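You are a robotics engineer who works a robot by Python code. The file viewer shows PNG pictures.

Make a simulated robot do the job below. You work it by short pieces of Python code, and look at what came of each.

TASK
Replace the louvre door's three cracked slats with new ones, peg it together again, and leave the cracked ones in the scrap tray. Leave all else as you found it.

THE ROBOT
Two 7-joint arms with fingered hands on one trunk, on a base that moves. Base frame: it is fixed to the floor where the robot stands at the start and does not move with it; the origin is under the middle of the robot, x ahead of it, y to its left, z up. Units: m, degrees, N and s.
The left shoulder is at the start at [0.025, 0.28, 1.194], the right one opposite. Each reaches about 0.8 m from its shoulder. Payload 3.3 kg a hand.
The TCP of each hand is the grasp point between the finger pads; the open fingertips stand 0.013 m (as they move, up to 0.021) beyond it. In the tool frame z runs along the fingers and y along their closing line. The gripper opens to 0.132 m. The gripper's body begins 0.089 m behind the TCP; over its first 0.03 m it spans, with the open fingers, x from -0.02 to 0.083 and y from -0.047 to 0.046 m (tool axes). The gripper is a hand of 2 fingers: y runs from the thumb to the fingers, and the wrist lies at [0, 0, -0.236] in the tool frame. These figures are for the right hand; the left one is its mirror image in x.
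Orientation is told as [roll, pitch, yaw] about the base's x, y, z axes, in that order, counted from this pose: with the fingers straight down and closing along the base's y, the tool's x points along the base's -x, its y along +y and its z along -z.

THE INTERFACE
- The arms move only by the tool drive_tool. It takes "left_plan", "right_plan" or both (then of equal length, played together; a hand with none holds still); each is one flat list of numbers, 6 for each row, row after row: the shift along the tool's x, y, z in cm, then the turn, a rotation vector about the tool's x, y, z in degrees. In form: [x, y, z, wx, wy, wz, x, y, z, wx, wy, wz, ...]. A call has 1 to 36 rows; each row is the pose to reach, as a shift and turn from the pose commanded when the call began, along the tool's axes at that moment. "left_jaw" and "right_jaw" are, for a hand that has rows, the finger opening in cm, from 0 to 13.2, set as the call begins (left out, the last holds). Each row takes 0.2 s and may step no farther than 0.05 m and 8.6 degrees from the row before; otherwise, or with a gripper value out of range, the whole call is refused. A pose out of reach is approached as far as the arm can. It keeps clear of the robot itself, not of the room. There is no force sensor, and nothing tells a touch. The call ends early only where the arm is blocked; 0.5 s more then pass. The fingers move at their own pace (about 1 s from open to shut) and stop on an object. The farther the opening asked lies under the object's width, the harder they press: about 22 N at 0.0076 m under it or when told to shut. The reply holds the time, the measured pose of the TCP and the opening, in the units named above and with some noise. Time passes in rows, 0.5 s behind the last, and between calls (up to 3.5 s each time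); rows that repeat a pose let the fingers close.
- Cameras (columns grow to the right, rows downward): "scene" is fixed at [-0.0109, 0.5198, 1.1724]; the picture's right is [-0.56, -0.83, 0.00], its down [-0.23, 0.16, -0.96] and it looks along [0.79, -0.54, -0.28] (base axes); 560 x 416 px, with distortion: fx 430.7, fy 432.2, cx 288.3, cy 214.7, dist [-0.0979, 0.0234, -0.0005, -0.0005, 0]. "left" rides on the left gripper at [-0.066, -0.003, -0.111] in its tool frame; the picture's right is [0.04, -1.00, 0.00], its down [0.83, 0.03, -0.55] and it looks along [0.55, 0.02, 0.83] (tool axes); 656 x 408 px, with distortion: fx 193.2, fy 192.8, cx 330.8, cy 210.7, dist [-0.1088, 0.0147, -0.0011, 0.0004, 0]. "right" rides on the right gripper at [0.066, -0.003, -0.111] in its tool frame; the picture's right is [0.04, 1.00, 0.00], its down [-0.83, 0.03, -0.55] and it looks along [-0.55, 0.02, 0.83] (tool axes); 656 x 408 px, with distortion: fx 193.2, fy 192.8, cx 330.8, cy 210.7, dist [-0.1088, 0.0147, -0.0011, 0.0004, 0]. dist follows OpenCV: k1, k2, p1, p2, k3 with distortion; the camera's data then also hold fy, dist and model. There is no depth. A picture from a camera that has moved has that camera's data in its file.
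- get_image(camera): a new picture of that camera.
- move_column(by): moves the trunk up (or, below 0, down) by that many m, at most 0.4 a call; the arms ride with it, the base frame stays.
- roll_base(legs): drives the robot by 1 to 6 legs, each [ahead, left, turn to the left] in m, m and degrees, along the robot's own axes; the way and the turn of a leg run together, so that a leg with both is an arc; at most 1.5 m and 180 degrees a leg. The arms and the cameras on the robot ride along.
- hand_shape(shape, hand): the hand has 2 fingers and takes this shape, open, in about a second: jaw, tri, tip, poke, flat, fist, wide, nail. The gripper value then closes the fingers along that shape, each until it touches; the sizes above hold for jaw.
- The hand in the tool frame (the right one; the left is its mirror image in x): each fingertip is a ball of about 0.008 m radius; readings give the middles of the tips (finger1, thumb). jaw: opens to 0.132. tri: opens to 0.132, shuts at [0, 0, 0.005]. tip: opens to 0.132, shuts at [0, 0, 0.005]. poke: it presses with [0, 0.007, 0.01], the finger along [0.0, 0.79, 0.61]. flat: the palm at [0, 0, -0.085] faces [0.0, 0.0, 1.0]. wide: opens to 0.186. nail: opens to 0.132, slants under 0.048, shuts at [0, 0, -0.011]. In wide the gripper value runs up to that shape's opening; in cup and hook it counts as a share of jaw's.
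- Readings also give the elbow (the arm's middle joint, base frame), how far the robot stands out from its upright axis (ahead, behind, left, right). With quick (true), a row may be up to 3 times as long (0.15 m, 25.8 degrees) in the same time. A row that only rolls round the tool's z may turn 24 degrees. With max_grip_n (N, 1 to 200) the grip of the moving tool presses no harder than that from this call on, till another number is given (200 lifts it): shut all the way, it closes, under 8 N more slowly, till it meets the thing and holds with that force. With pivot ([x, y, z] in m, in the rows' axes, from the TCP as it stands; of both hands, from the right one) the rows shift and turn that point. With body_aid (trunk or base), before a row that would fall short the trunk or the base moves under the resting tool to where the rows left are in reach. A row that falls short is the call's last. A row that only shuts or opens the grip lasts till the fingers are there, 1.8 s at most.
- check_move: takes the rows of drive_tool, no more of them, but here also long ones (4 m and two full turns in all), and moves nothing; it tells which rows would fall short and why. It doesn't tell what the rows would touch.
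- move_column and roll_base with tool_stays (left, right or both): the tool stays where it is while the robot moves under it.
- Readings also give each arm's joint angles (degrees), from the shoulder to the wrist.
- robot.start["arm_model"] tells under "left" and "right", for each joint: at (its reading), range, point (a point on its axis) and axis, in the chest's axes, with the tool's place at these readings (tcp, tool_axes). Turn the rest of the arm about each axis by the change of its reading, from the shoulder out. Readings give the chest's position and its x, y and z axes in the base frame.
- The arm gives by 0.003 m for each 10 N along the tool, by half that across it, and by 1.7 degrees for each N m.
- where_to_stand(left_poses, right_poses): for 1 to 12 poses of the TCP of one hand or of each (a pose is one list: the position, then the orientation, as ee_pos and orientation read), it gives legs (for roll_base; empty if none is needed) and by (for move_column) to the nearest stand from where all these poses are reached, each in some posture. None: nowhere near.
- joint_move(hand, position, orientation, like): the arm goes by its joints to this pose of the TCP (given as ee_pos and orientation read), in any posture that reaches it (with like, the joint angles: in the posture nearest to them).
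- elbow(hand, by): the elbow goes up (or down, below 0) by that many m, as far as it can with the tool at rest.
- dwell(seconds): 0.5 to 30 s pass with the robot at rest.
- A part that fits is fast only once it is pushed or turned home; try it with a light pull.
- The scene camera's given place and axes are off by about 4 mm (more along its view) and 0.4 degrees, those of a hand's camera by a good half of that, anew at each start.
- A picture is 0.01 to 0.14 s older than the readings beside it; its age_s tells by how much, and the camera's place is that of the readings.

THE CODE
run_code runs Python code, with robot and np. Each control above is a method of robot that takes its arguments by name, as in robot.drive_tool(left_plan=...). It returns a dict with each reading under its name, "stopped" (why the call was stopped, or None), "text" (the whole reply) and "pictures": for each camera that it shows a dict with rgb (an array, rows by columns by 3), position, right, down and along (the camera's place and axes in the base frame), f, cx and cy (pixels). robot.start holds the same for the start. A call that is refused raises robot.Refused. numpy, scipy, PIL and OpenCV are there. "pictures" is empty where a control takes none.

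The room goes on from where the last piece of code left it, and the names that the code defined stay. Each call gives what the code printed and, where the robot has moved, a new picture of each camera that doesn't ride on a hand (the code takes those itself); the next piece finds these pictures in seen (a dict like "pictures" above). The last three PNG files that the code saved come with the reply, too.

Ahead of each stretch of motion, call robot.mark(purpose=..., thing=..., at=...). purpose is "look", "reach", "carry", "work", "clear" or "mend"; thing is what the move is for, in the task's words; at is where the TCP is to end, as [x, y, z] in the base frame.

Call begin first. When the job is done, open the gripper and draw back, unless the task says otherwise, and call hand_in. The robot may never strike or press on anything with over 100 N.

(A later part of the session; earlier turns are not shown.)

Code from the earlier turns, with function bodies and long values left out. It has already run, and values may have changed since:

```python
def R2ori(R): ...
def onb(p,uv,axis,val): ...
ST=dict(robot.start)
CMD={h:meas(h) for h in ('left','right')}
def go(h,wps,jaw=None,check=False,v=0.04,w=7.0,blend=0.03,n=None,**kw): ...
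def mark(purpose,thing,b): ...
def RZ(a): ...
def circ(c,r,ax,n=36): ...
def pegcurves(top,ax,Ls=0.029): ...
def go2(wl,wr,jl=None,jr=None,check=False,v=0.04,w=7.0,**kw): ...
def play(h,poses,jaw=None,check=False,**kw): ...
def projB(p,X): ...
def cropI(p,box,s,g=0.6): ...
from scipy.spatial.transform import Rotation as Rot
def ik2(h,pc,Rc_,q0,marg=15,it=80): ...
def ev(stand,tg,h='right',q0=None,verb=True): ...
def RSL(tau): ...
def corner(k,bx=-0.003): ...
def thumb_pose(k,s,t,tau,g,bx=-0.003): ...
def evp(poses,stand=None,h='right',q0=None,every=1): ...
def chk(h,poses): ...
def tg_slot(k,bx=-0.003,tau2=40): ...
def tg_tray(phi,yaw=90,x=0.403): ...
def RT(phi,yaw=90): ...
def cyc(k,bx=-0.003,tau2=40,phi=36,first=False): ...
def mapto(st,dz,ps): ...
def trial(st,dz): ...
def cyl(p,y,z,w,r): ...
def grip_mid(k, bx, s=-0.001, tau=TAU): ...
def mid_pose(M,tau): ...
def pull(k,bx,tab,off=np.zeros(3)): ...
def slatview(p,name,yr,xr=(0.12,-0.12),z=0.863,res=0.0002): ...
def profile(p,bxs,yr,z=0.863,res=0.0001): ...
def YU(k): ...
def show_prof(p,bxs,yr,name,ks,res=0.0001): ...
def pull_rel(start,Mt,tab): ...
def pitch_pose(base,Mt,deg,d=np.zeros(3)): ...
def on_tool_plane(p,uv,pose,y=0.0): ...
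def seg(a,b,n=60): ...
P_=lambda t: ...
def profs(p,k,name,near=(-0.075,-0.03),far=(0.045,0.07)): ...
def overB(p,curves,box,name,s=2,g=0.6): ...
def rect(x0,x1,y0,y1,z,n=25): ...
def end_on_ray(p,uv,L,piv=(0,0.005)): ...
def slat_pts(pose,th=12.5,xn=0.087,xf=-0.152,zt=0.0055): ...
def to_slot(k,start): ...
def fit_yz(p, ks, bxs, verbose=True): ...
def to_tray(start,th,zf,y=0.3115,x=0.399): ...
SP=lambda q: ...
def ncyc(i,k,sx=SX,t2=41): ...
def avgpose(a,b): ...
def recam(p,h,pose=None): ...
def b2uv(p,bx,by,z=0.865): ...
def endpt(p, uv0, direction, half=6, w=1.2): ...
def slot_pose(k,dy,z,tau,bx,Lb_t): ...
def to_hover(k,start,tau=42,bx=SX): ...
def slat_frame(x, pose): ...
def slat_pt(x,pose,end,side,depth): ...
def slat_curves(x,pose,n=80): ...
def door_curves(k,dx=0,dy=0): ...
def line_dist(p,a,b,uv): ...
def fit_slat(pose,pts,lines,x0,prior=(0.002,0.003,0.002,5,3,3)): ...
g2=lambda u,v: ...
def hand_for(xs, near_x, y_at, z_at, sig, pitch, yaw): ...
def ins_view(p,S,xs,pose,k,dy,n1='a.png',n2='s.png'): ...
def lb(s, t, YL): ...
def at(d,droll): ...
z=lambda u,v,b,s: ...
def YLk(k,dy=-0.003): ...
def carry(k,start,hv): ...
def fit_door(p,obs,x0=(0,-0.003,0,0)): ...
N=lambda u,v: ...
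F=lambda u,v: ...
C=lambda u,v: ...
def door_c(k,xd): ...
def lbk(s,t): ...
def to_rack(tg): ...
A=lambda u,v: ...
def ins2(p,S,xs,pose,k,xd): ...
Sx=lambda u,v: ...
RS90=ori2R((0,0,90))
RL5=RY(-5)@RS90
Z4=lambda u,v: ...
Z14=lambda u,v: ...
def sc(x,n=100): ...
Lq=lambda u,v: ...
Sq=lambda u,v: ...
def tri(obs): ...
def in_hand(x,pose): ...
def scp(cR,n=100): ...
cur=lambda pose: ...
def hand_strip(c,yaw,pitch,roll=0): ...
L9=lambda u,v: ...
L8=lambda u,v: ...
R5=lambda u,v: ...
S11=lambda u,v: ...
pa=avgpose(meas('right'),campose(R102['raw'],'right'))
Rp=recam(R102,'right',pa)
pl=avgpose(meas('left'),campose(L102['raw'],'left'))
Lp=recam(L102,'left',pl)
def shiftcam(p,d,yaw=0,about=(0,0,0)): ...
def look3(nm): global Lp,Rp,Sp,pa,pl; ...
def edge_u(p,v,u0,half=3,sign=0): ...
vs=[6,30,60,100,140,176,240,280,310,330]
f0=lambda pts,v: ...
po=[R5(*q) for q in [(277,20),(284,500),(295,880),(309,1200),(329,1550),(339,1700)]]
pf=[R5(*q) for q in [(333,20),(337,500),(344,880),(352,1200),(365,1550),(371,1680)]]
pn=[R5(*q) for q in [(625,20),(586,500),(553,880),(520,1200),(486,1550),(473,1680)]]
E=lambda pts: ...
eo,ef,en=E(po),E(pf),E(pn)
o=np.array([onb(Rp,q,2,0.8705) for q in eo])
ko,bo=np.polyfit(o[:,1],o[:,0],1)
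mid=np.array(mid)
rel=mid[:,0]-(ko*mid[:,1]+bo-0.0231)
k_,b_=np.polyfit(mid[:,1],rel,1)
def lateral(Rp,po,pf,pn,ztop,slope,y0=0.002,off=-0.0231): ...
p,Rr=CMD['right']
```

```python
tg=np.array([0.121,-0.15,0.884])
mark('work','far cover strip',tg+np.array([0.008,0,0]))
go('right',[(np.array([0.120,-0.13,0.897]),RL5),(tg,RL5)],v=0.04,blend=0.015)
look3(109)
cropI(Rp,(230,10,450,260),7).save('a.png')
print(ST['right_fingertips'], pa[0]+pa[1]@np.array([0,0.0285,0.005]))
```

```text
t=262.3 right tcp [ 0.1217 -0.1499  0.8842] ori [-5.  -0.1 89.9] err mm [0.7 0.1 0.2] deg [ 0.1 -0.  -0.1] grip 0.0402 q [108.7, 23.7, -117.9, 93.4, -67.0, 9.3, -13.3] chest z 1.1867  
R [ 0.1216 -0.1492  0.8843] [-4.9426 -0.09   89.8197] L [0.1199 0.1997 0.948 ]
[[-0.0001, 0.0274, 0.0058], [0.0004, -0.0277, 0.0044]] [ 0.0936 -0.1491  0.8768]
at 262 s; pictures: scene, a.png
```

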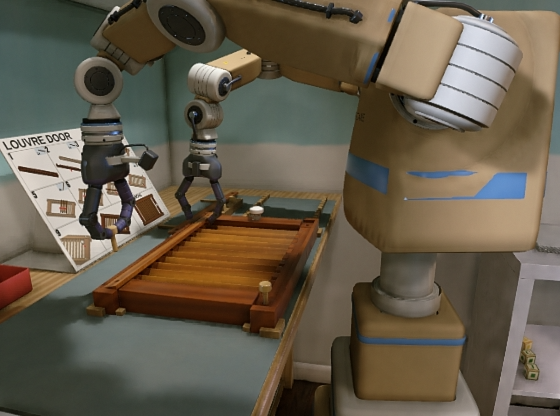

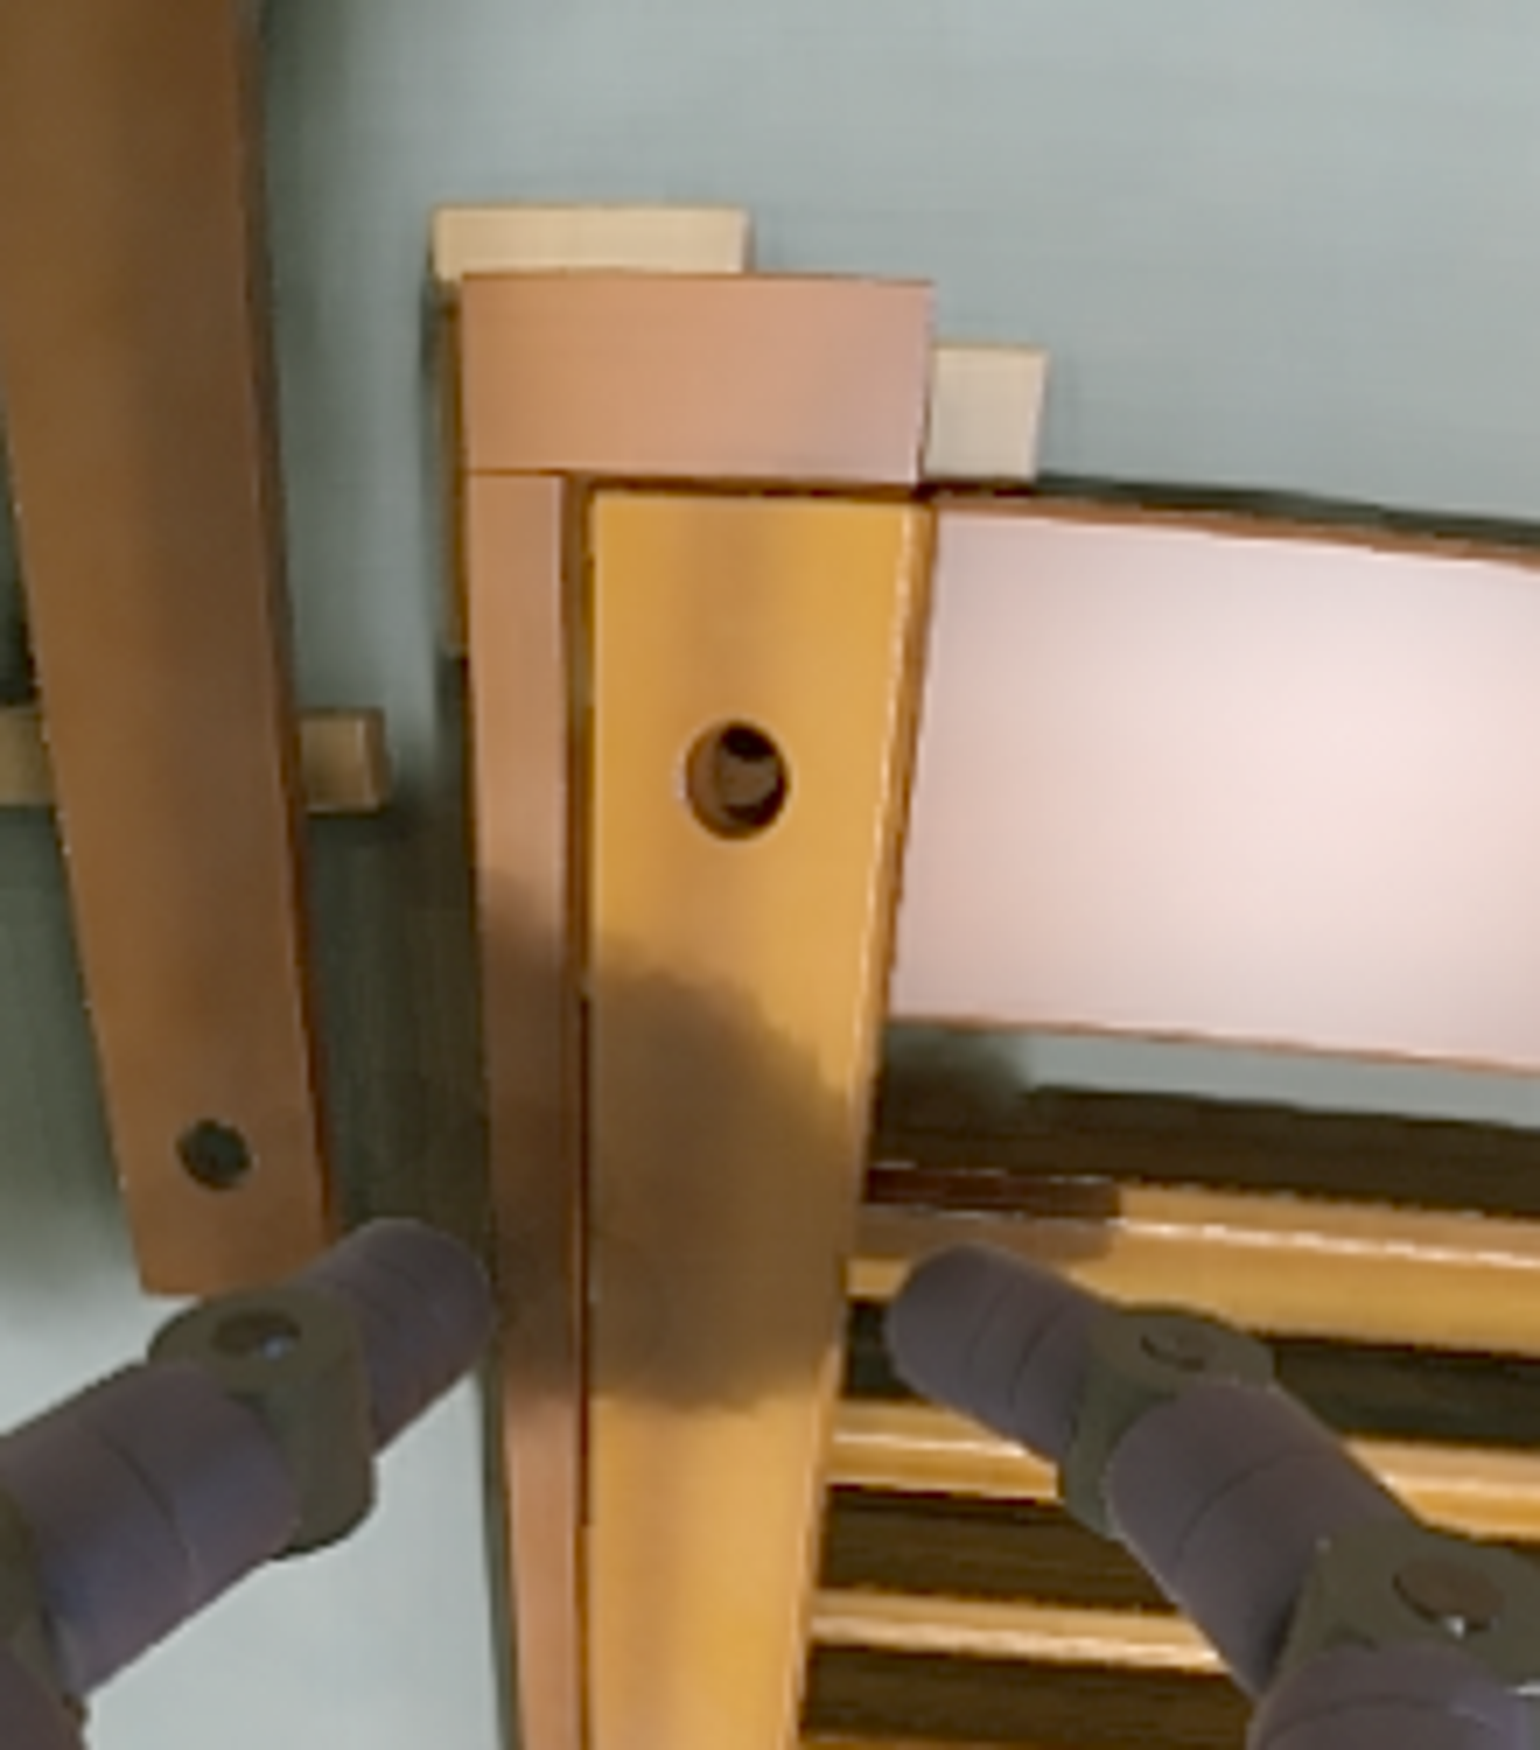

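```python
p,Rr=CMD['right']
play('right',[(p+np.array(d),Rr) for d in ((0.0035,0,-0.0003),(0.006,0,-0.001),(0.007,0,-0.002),(0.004,0,0.0),(0.002,-0.002,0.012))])
look3(110)
cropI(Rp,(230,10,450,260),7).save('a.png'); cropI(Lp,(300,140,380,190),20).save('b.png'); cropI(Sp,(85,195,245,300),11).save('s.png')
```

```text
t=263.7 right tcp [ 0.1237 -0.1515  0.8952] ori [-5.1 -0.1 89.9] err mm [ 0.7  0.5 -0.8] deg [ 0.1 -0.1 -0.2] grip 0.0402 q [110.0, 24.2, -117.3, 93.7, -68.0, 10.3, -13.7] chest z 1.1867  
R [ 0.1235 -0.1513  0.8955] [-5.1316 -0.1642 89.8569] L [0.1197 0.1997 0.9482]
at 264 s; pictures: scene, a.png, b.png, s.png
```

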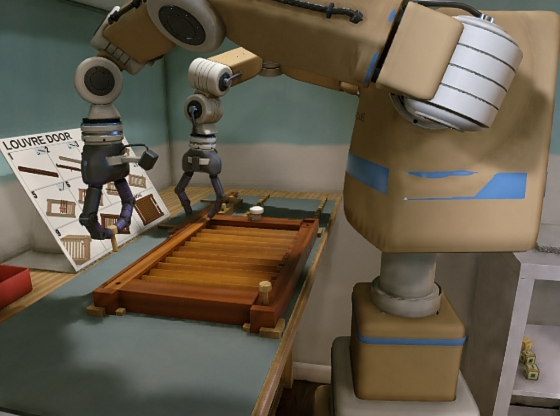

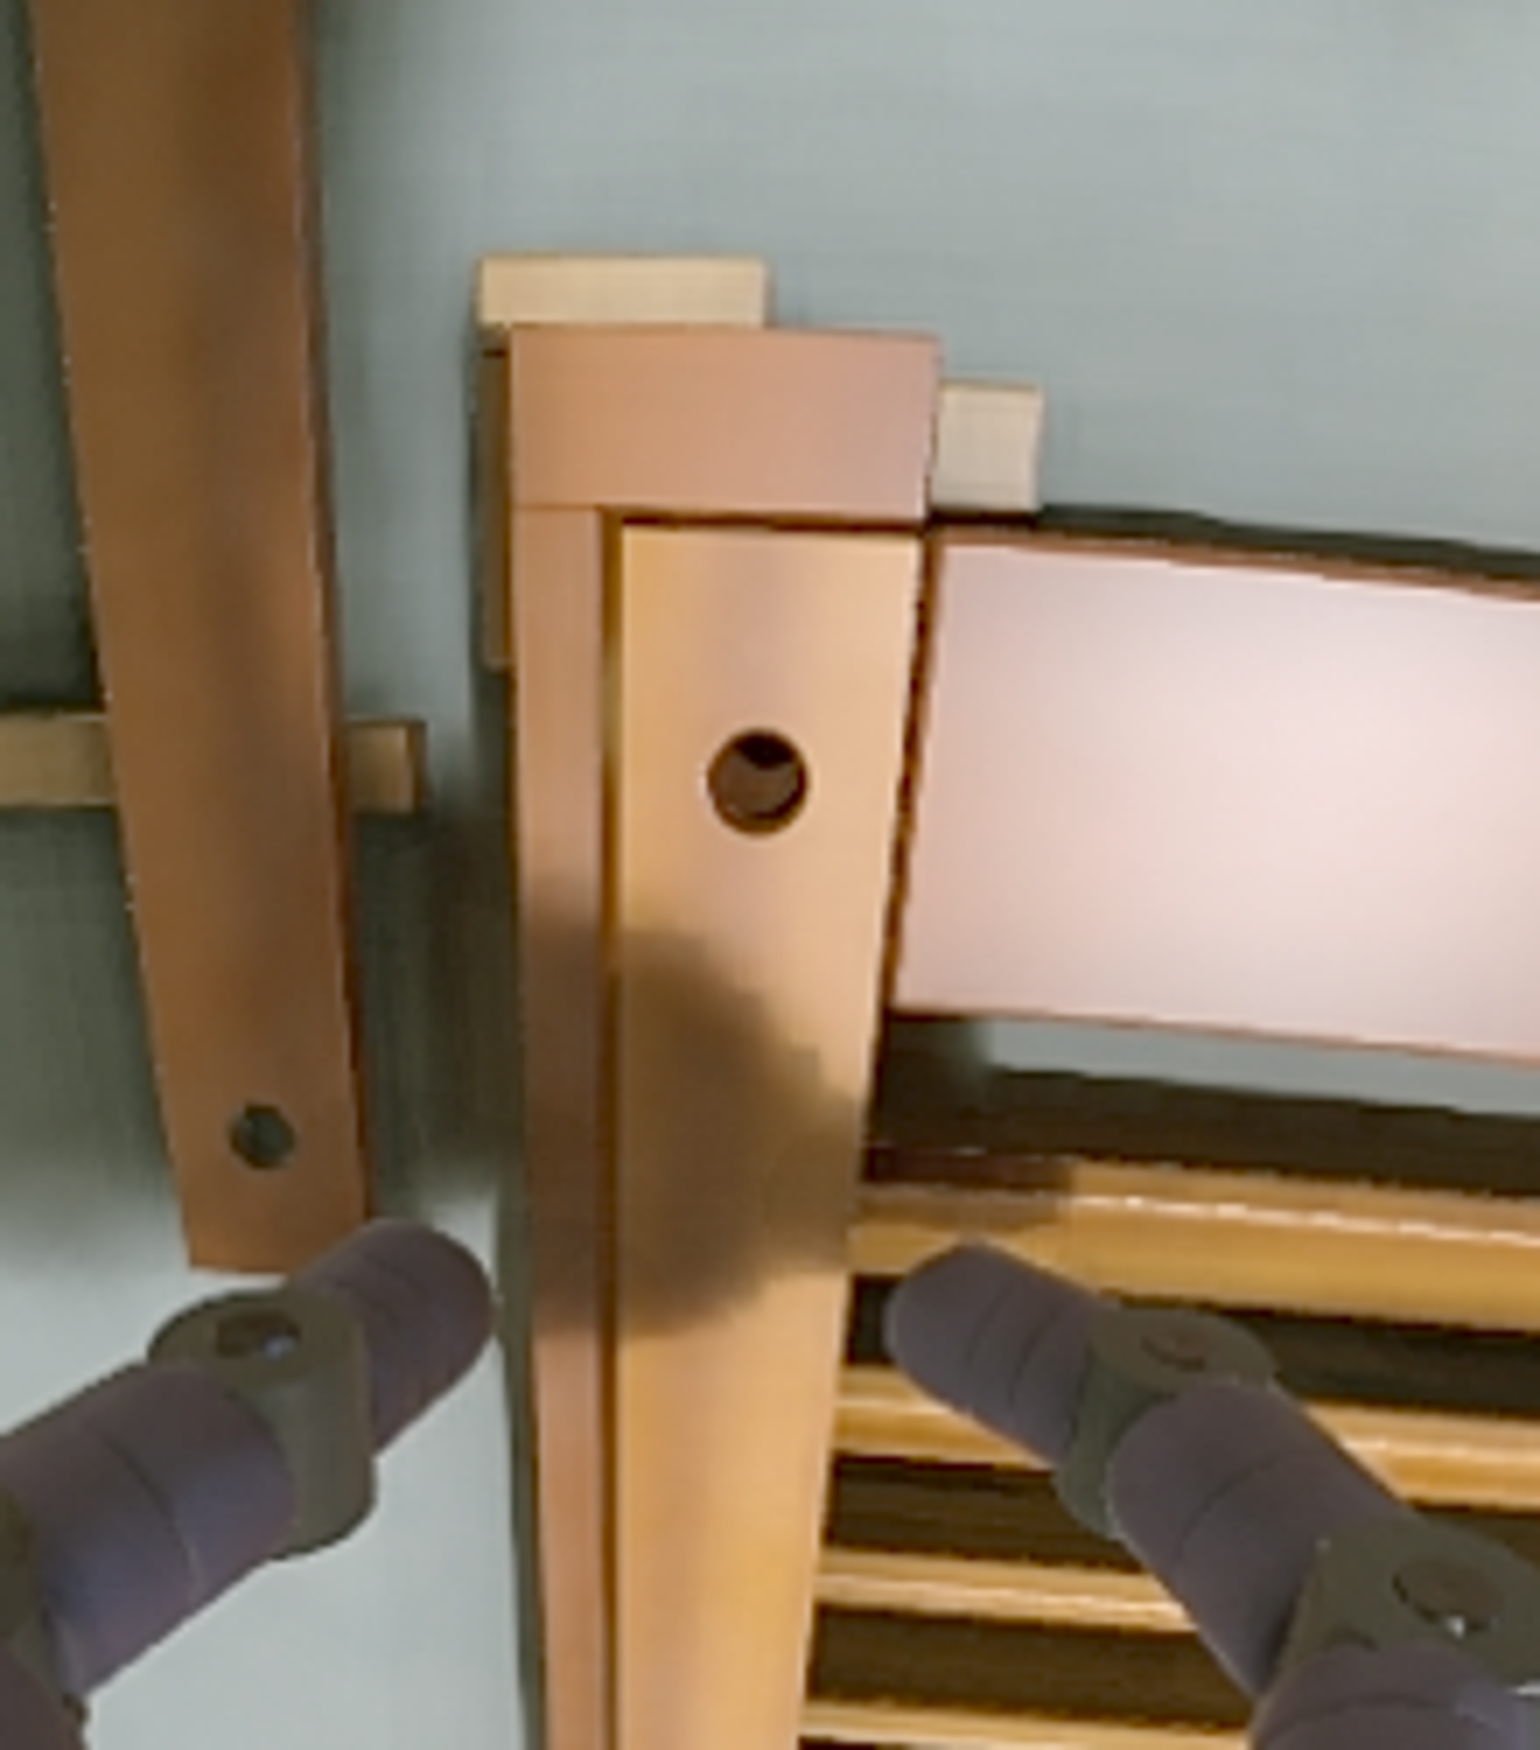

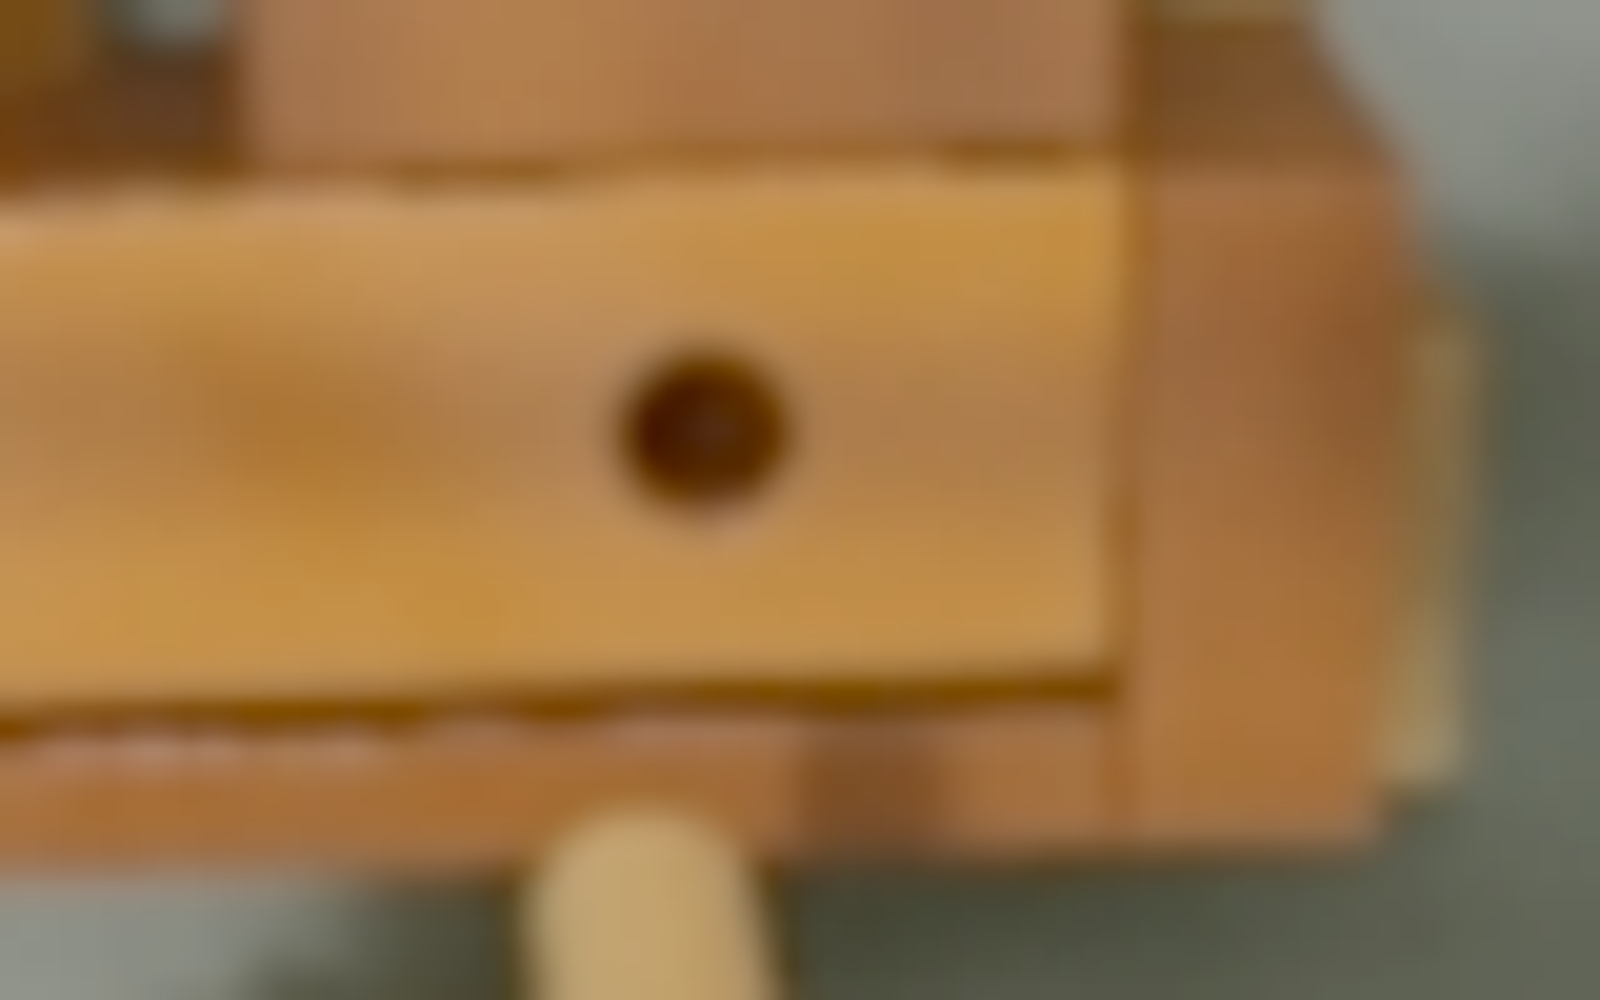

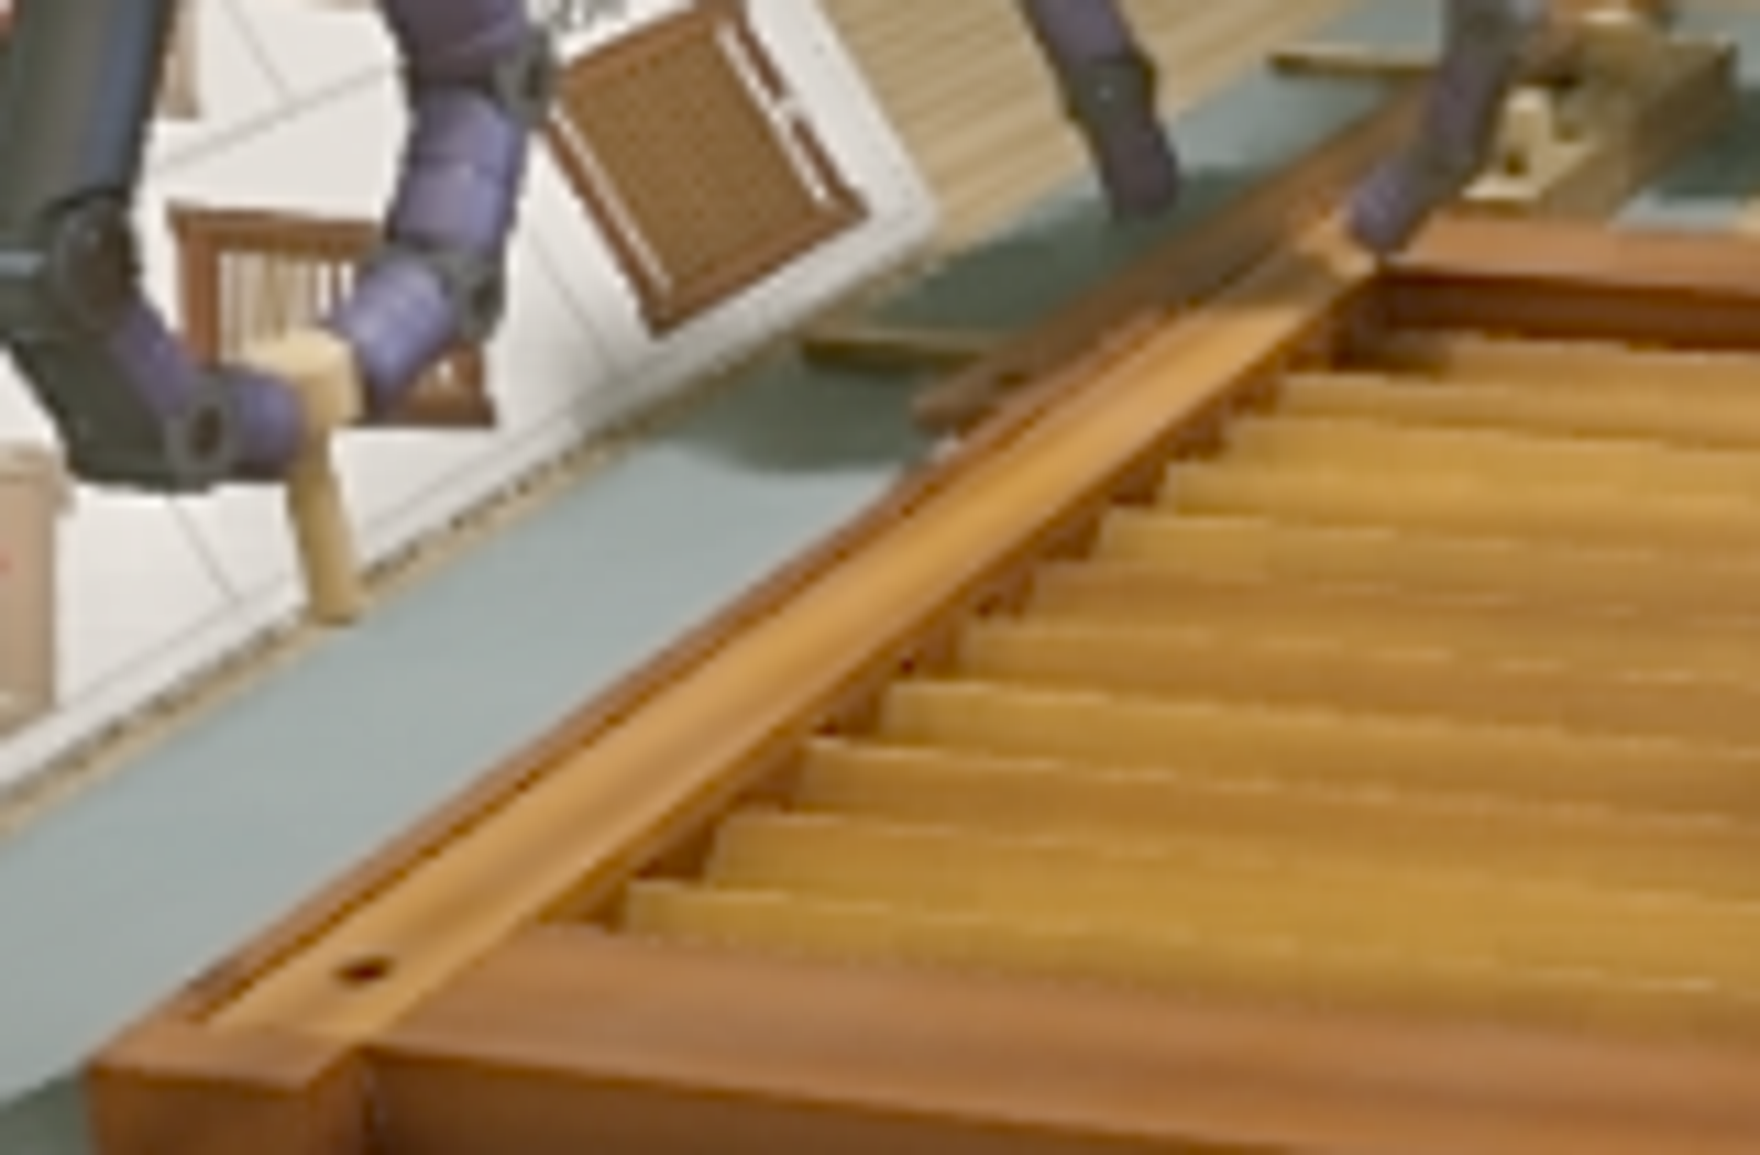

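```python
cropI(Lp,(305,150,365,225),18).save('a.png'); cropI(Sp,(95,215,135,260),24).save('s.png')
hFL=onb(Lp,np.array(z(703,433,(300,140),20)),2,0.8705); print(hFL)
hFR=onb(Rp,np.array(z(757,782,(230,10),7)),2,0.8705); print(hFR)
cropI(Rp,(200,0,460,120),6).save('b.png')
```

```text
[0.1196 0.2019 0.8705]
[ 0.1218 -0.1976  0.8705]
at 264 s; pictures: a.png, s.png, b.png
```

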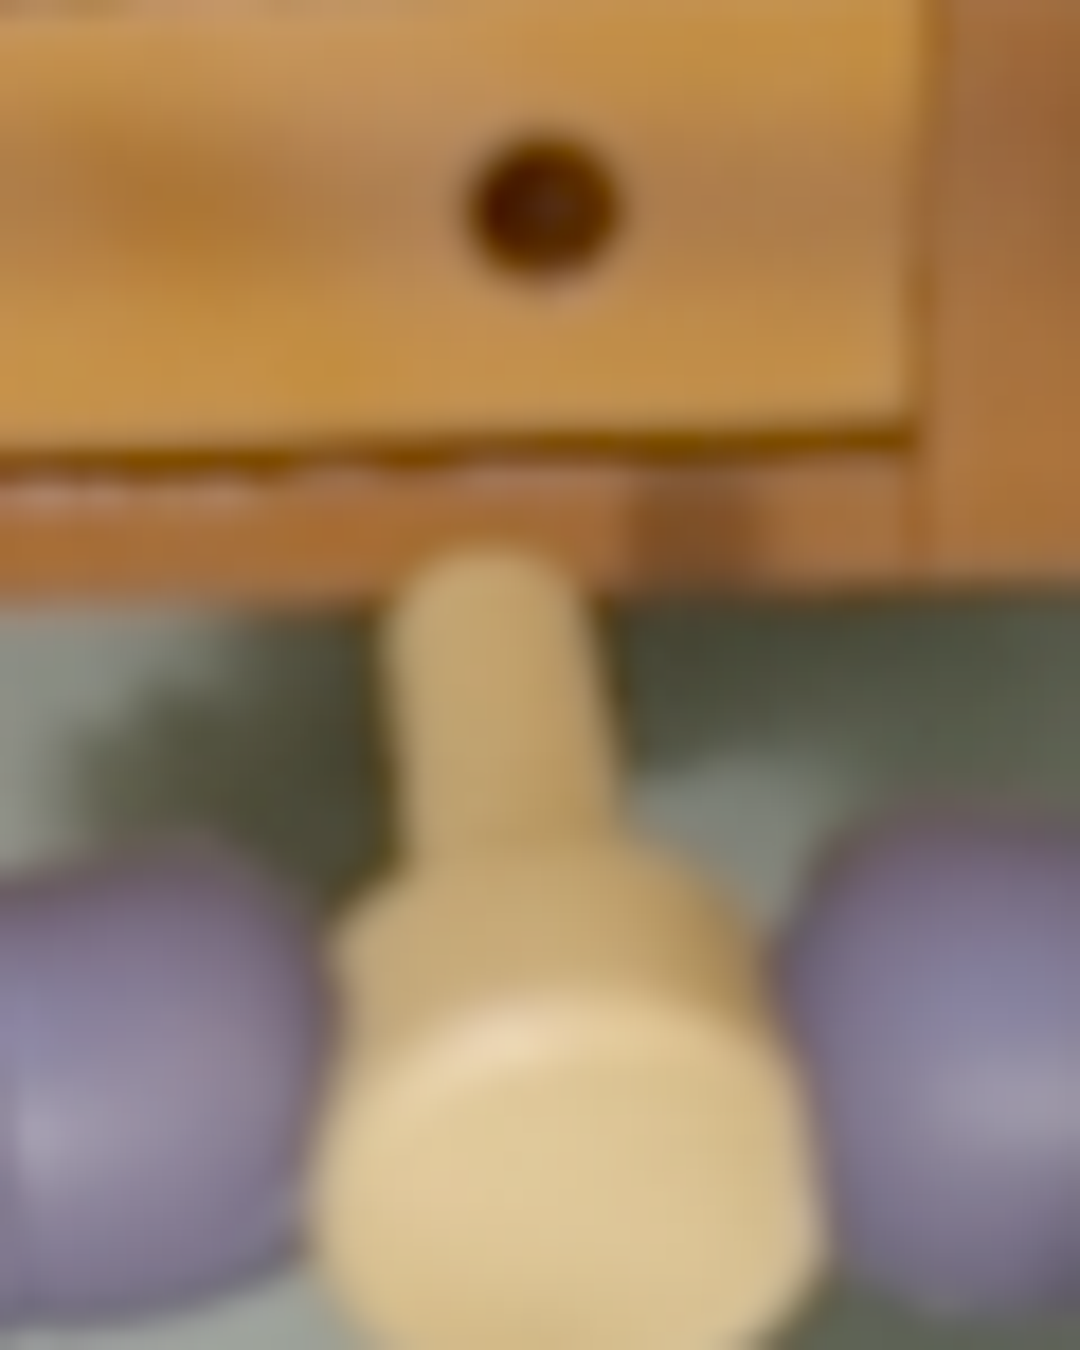

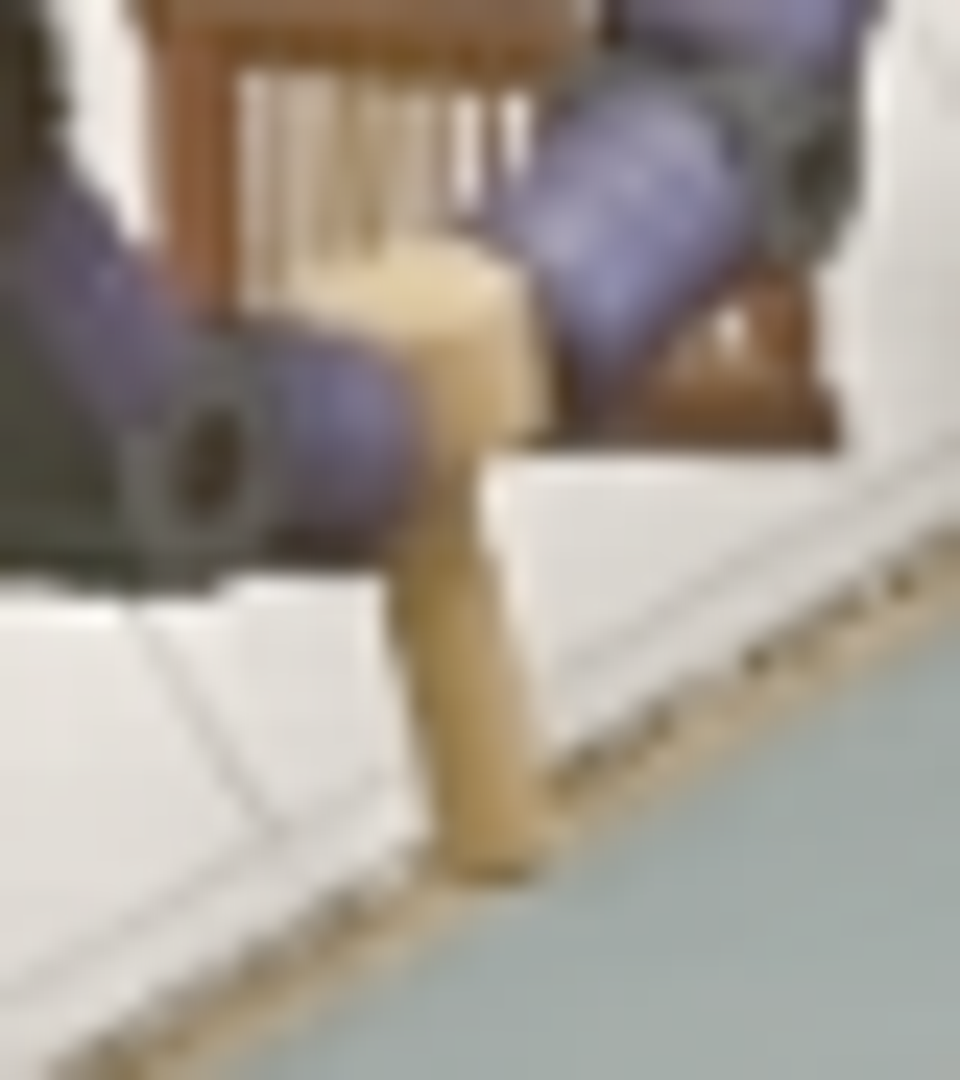

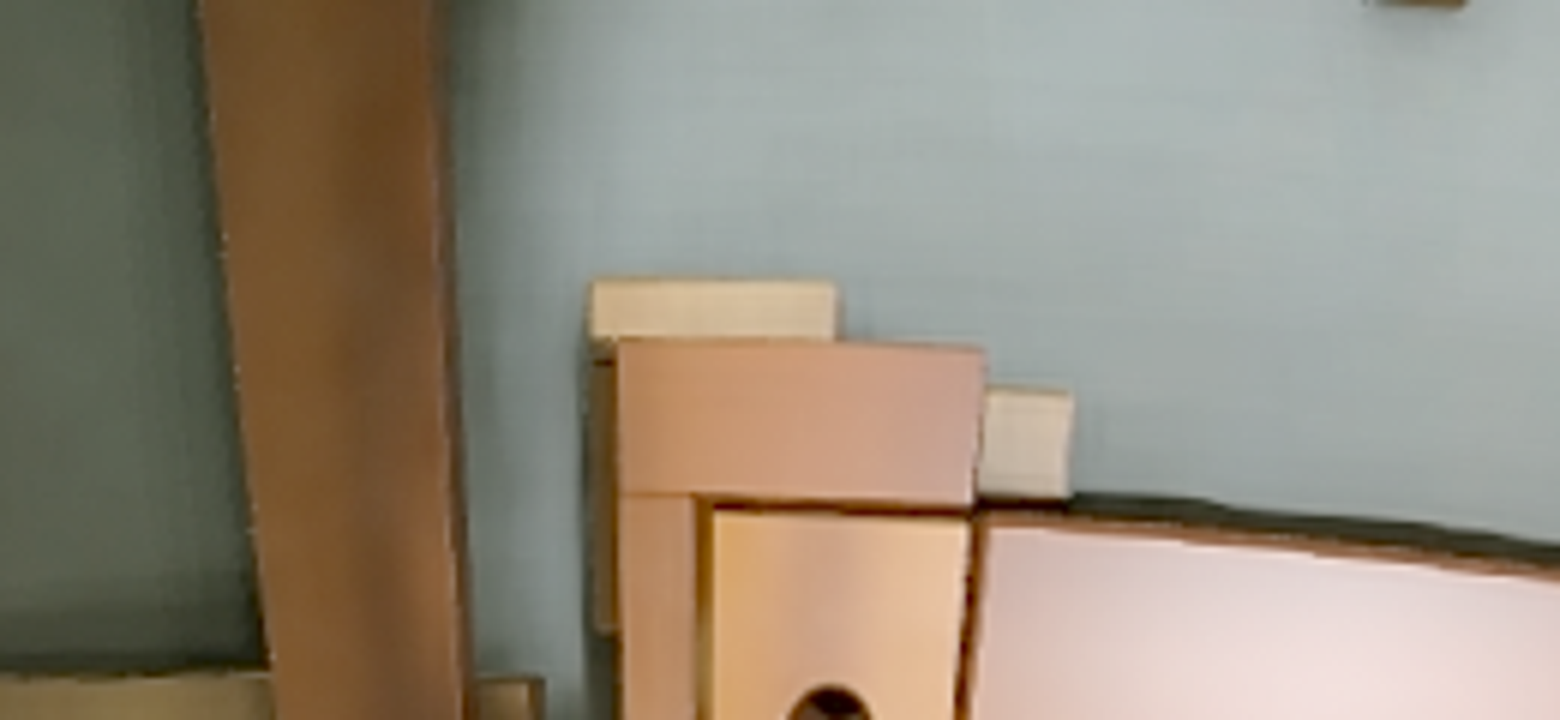

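```python
off=projB(Sp,hFL)[0]-S11(365,971); print(off)
La=lambda u,v:np.array(z(u,v,(305,150),18)); Sa=lambda u,v:np.array(z(u,v,(95,215),24))+off
tip=tri([(Lp,La(485,630)),(Sp,Sa(493,868))]); top=tri([(Lp,La(568,1210)),(Sp,Sa(402,290))])
ax=(tip-top); print(np.linalg.norm(ax)); ax/=np.linalg.norm(ax); print(ax,np.degrees(ax[:2]))
tipT=pl[1].T@(tip-pl[0]); topT=pl[1].T@(top-pl[0]); print(tipT,topT)
overB(Lp,pegcurves(top,ax,0.028),(305,150,365,235),'a.png',16)
```

```text
[1.6417 0.0473]
[0.1194 0.1983 0.9252] [0.  0.1 0.1 0. ]
[0.1204 0.2007 0.9668] [-0.1 -0.2 -0.4 -0.2]
0.04171668165940066
[-0.0232 -0.0562 -0.9981] [-1.3281 -3.2208]
[-0.0003  0.0014  0.023 ] [ 0.0006 -0.0011 -0.0186]
at 264 s; pictures: a.png
```

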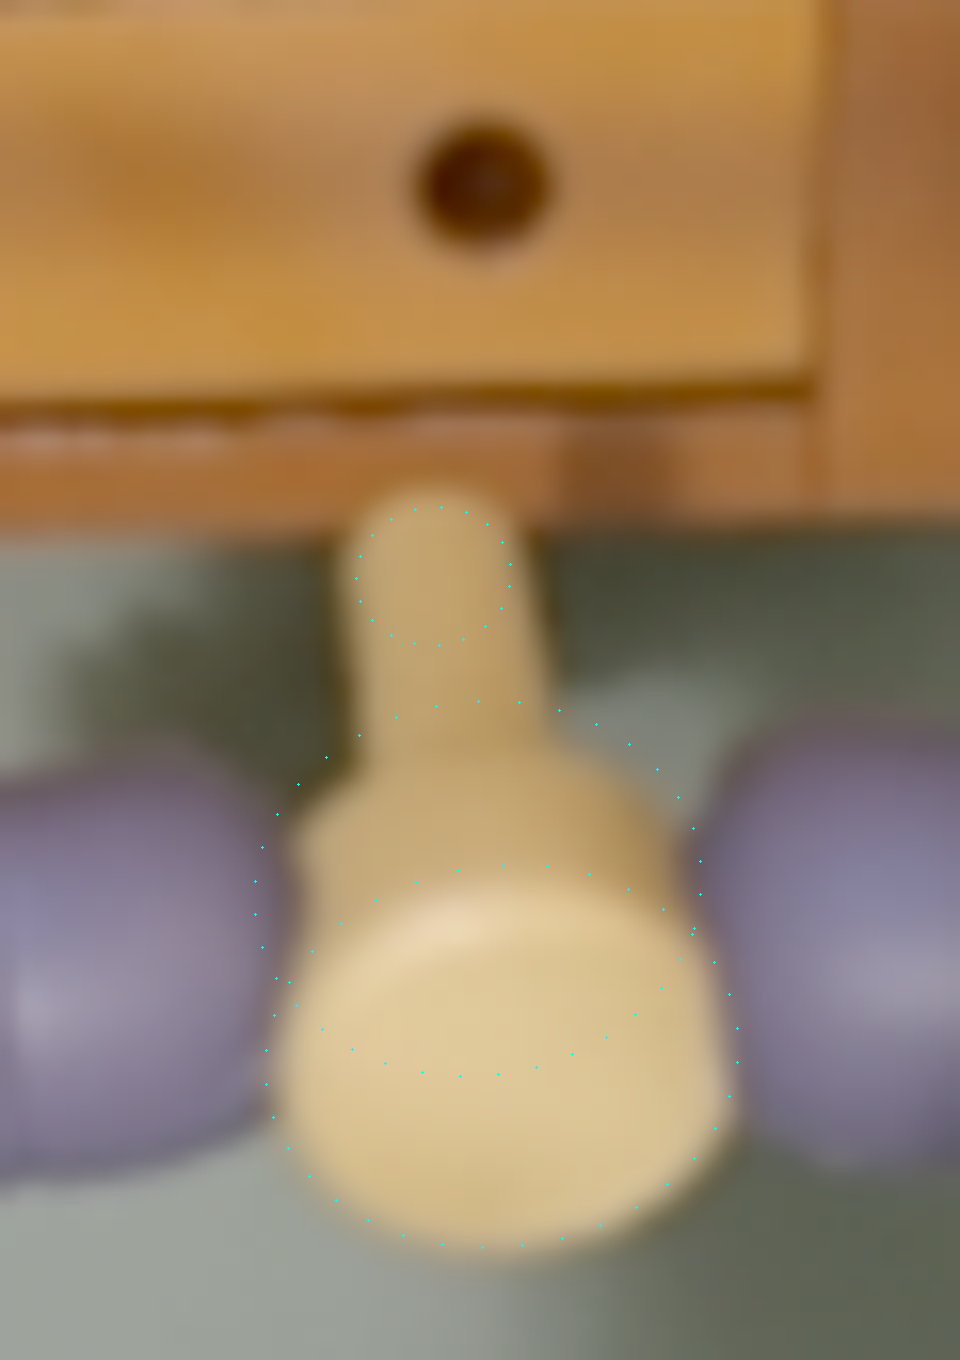

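```python
def upright(pose,tipT,topT,tipw):
    a=pose[1]@(tipT-topT); a/=np.linalg.norm(a); v=np.cross(a,[0,0,-1]); R=Rot.from_rotvec(v/np.linalg.norm(v)*np.arcsin(np.linalg.norm(v))).as_matrix()@pose[1]
    return np.array(tipw)-R@tipT,R
CMD['left']=pl
tl=upright(pl,tipT,topT,hFL+np.array([0.0003,-0.0003,0.0035])); print(tl[0],R2ori(tl[1]))
tr=(np.array([0.125,-0.306,0.891]),RS90)
wl=[(tl[0]+np.array([0,0,0.012]),tl[1]),tl]; wr=[(np.array([0.125,-0.28,0.903]),RS90),tr]
r=go2(wl,wr,check=True)
mark('carry','far left peg',tl[0]-np.array([0,0,0.025]))
go2(wl,wr,jr=3.0)
look3(111)
t_=pl[0]+pl[1]@tipT; print('tip',t_)
overB(Lp,[circ(t_,0.0037,(0,0,1),20),circ(hFL,0.0045,(0,0,1),20)],(305,140,365,215),'a.png',18); cropI(Sp,(95,250,135,295),24).save('s.png')
overB(Rp,pegcurves(np.array([0.125,-0.306,0.872]),(0,0,-1)),(270,130,400,230),'b.png',11)
```

```text
[0.1197 0.2017 0.8971] [  -3.4099    1.2241 -179.7808]
check: every row is in reach
left fingertips at the last pose, as now bent (base frame): [[0.679, 0.381, 0.907], [0.659, 0.401, 0.908]]
right fingertips at the last pose, as now bent (base frame): [[1.009, 0.013, 0.885], [1.048, 0.052, 0.886]]
t=265.5 left tcp [0.1215 0.2023 0.895 ] ori [  -3.4    1.4 -179.9] err mm [ 1.8  0.7 -2.1] deg [-0.  -0.2 -0.1] grip 0.0123 q [106.2, -6.1, -123.5, 55.3, -70.4, 28.2, 54.7] chest z 1.1835  
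t=265.5 right tcp [ 0.1251 -0.3061  0.8897] ori [-0.1  0.  89.8] err mm [ 0.1 -0.1 -1.3] deg [-0.  -0.1 -0.1] grip 0.0295 q [114.4, 43.1, -127.2, 89.5, -68.7, 16.3, -38.1] chest z 1.1835  
R [ 0.1242 -0.3066  0.8903] [-0.1253 -0.0357 89.8599] L [0.1208 0.2021 0.8948]
tip [0.1211 0.202  0.8717]
at 265 s; pictures: scene, a.png, s.png, b.png
```

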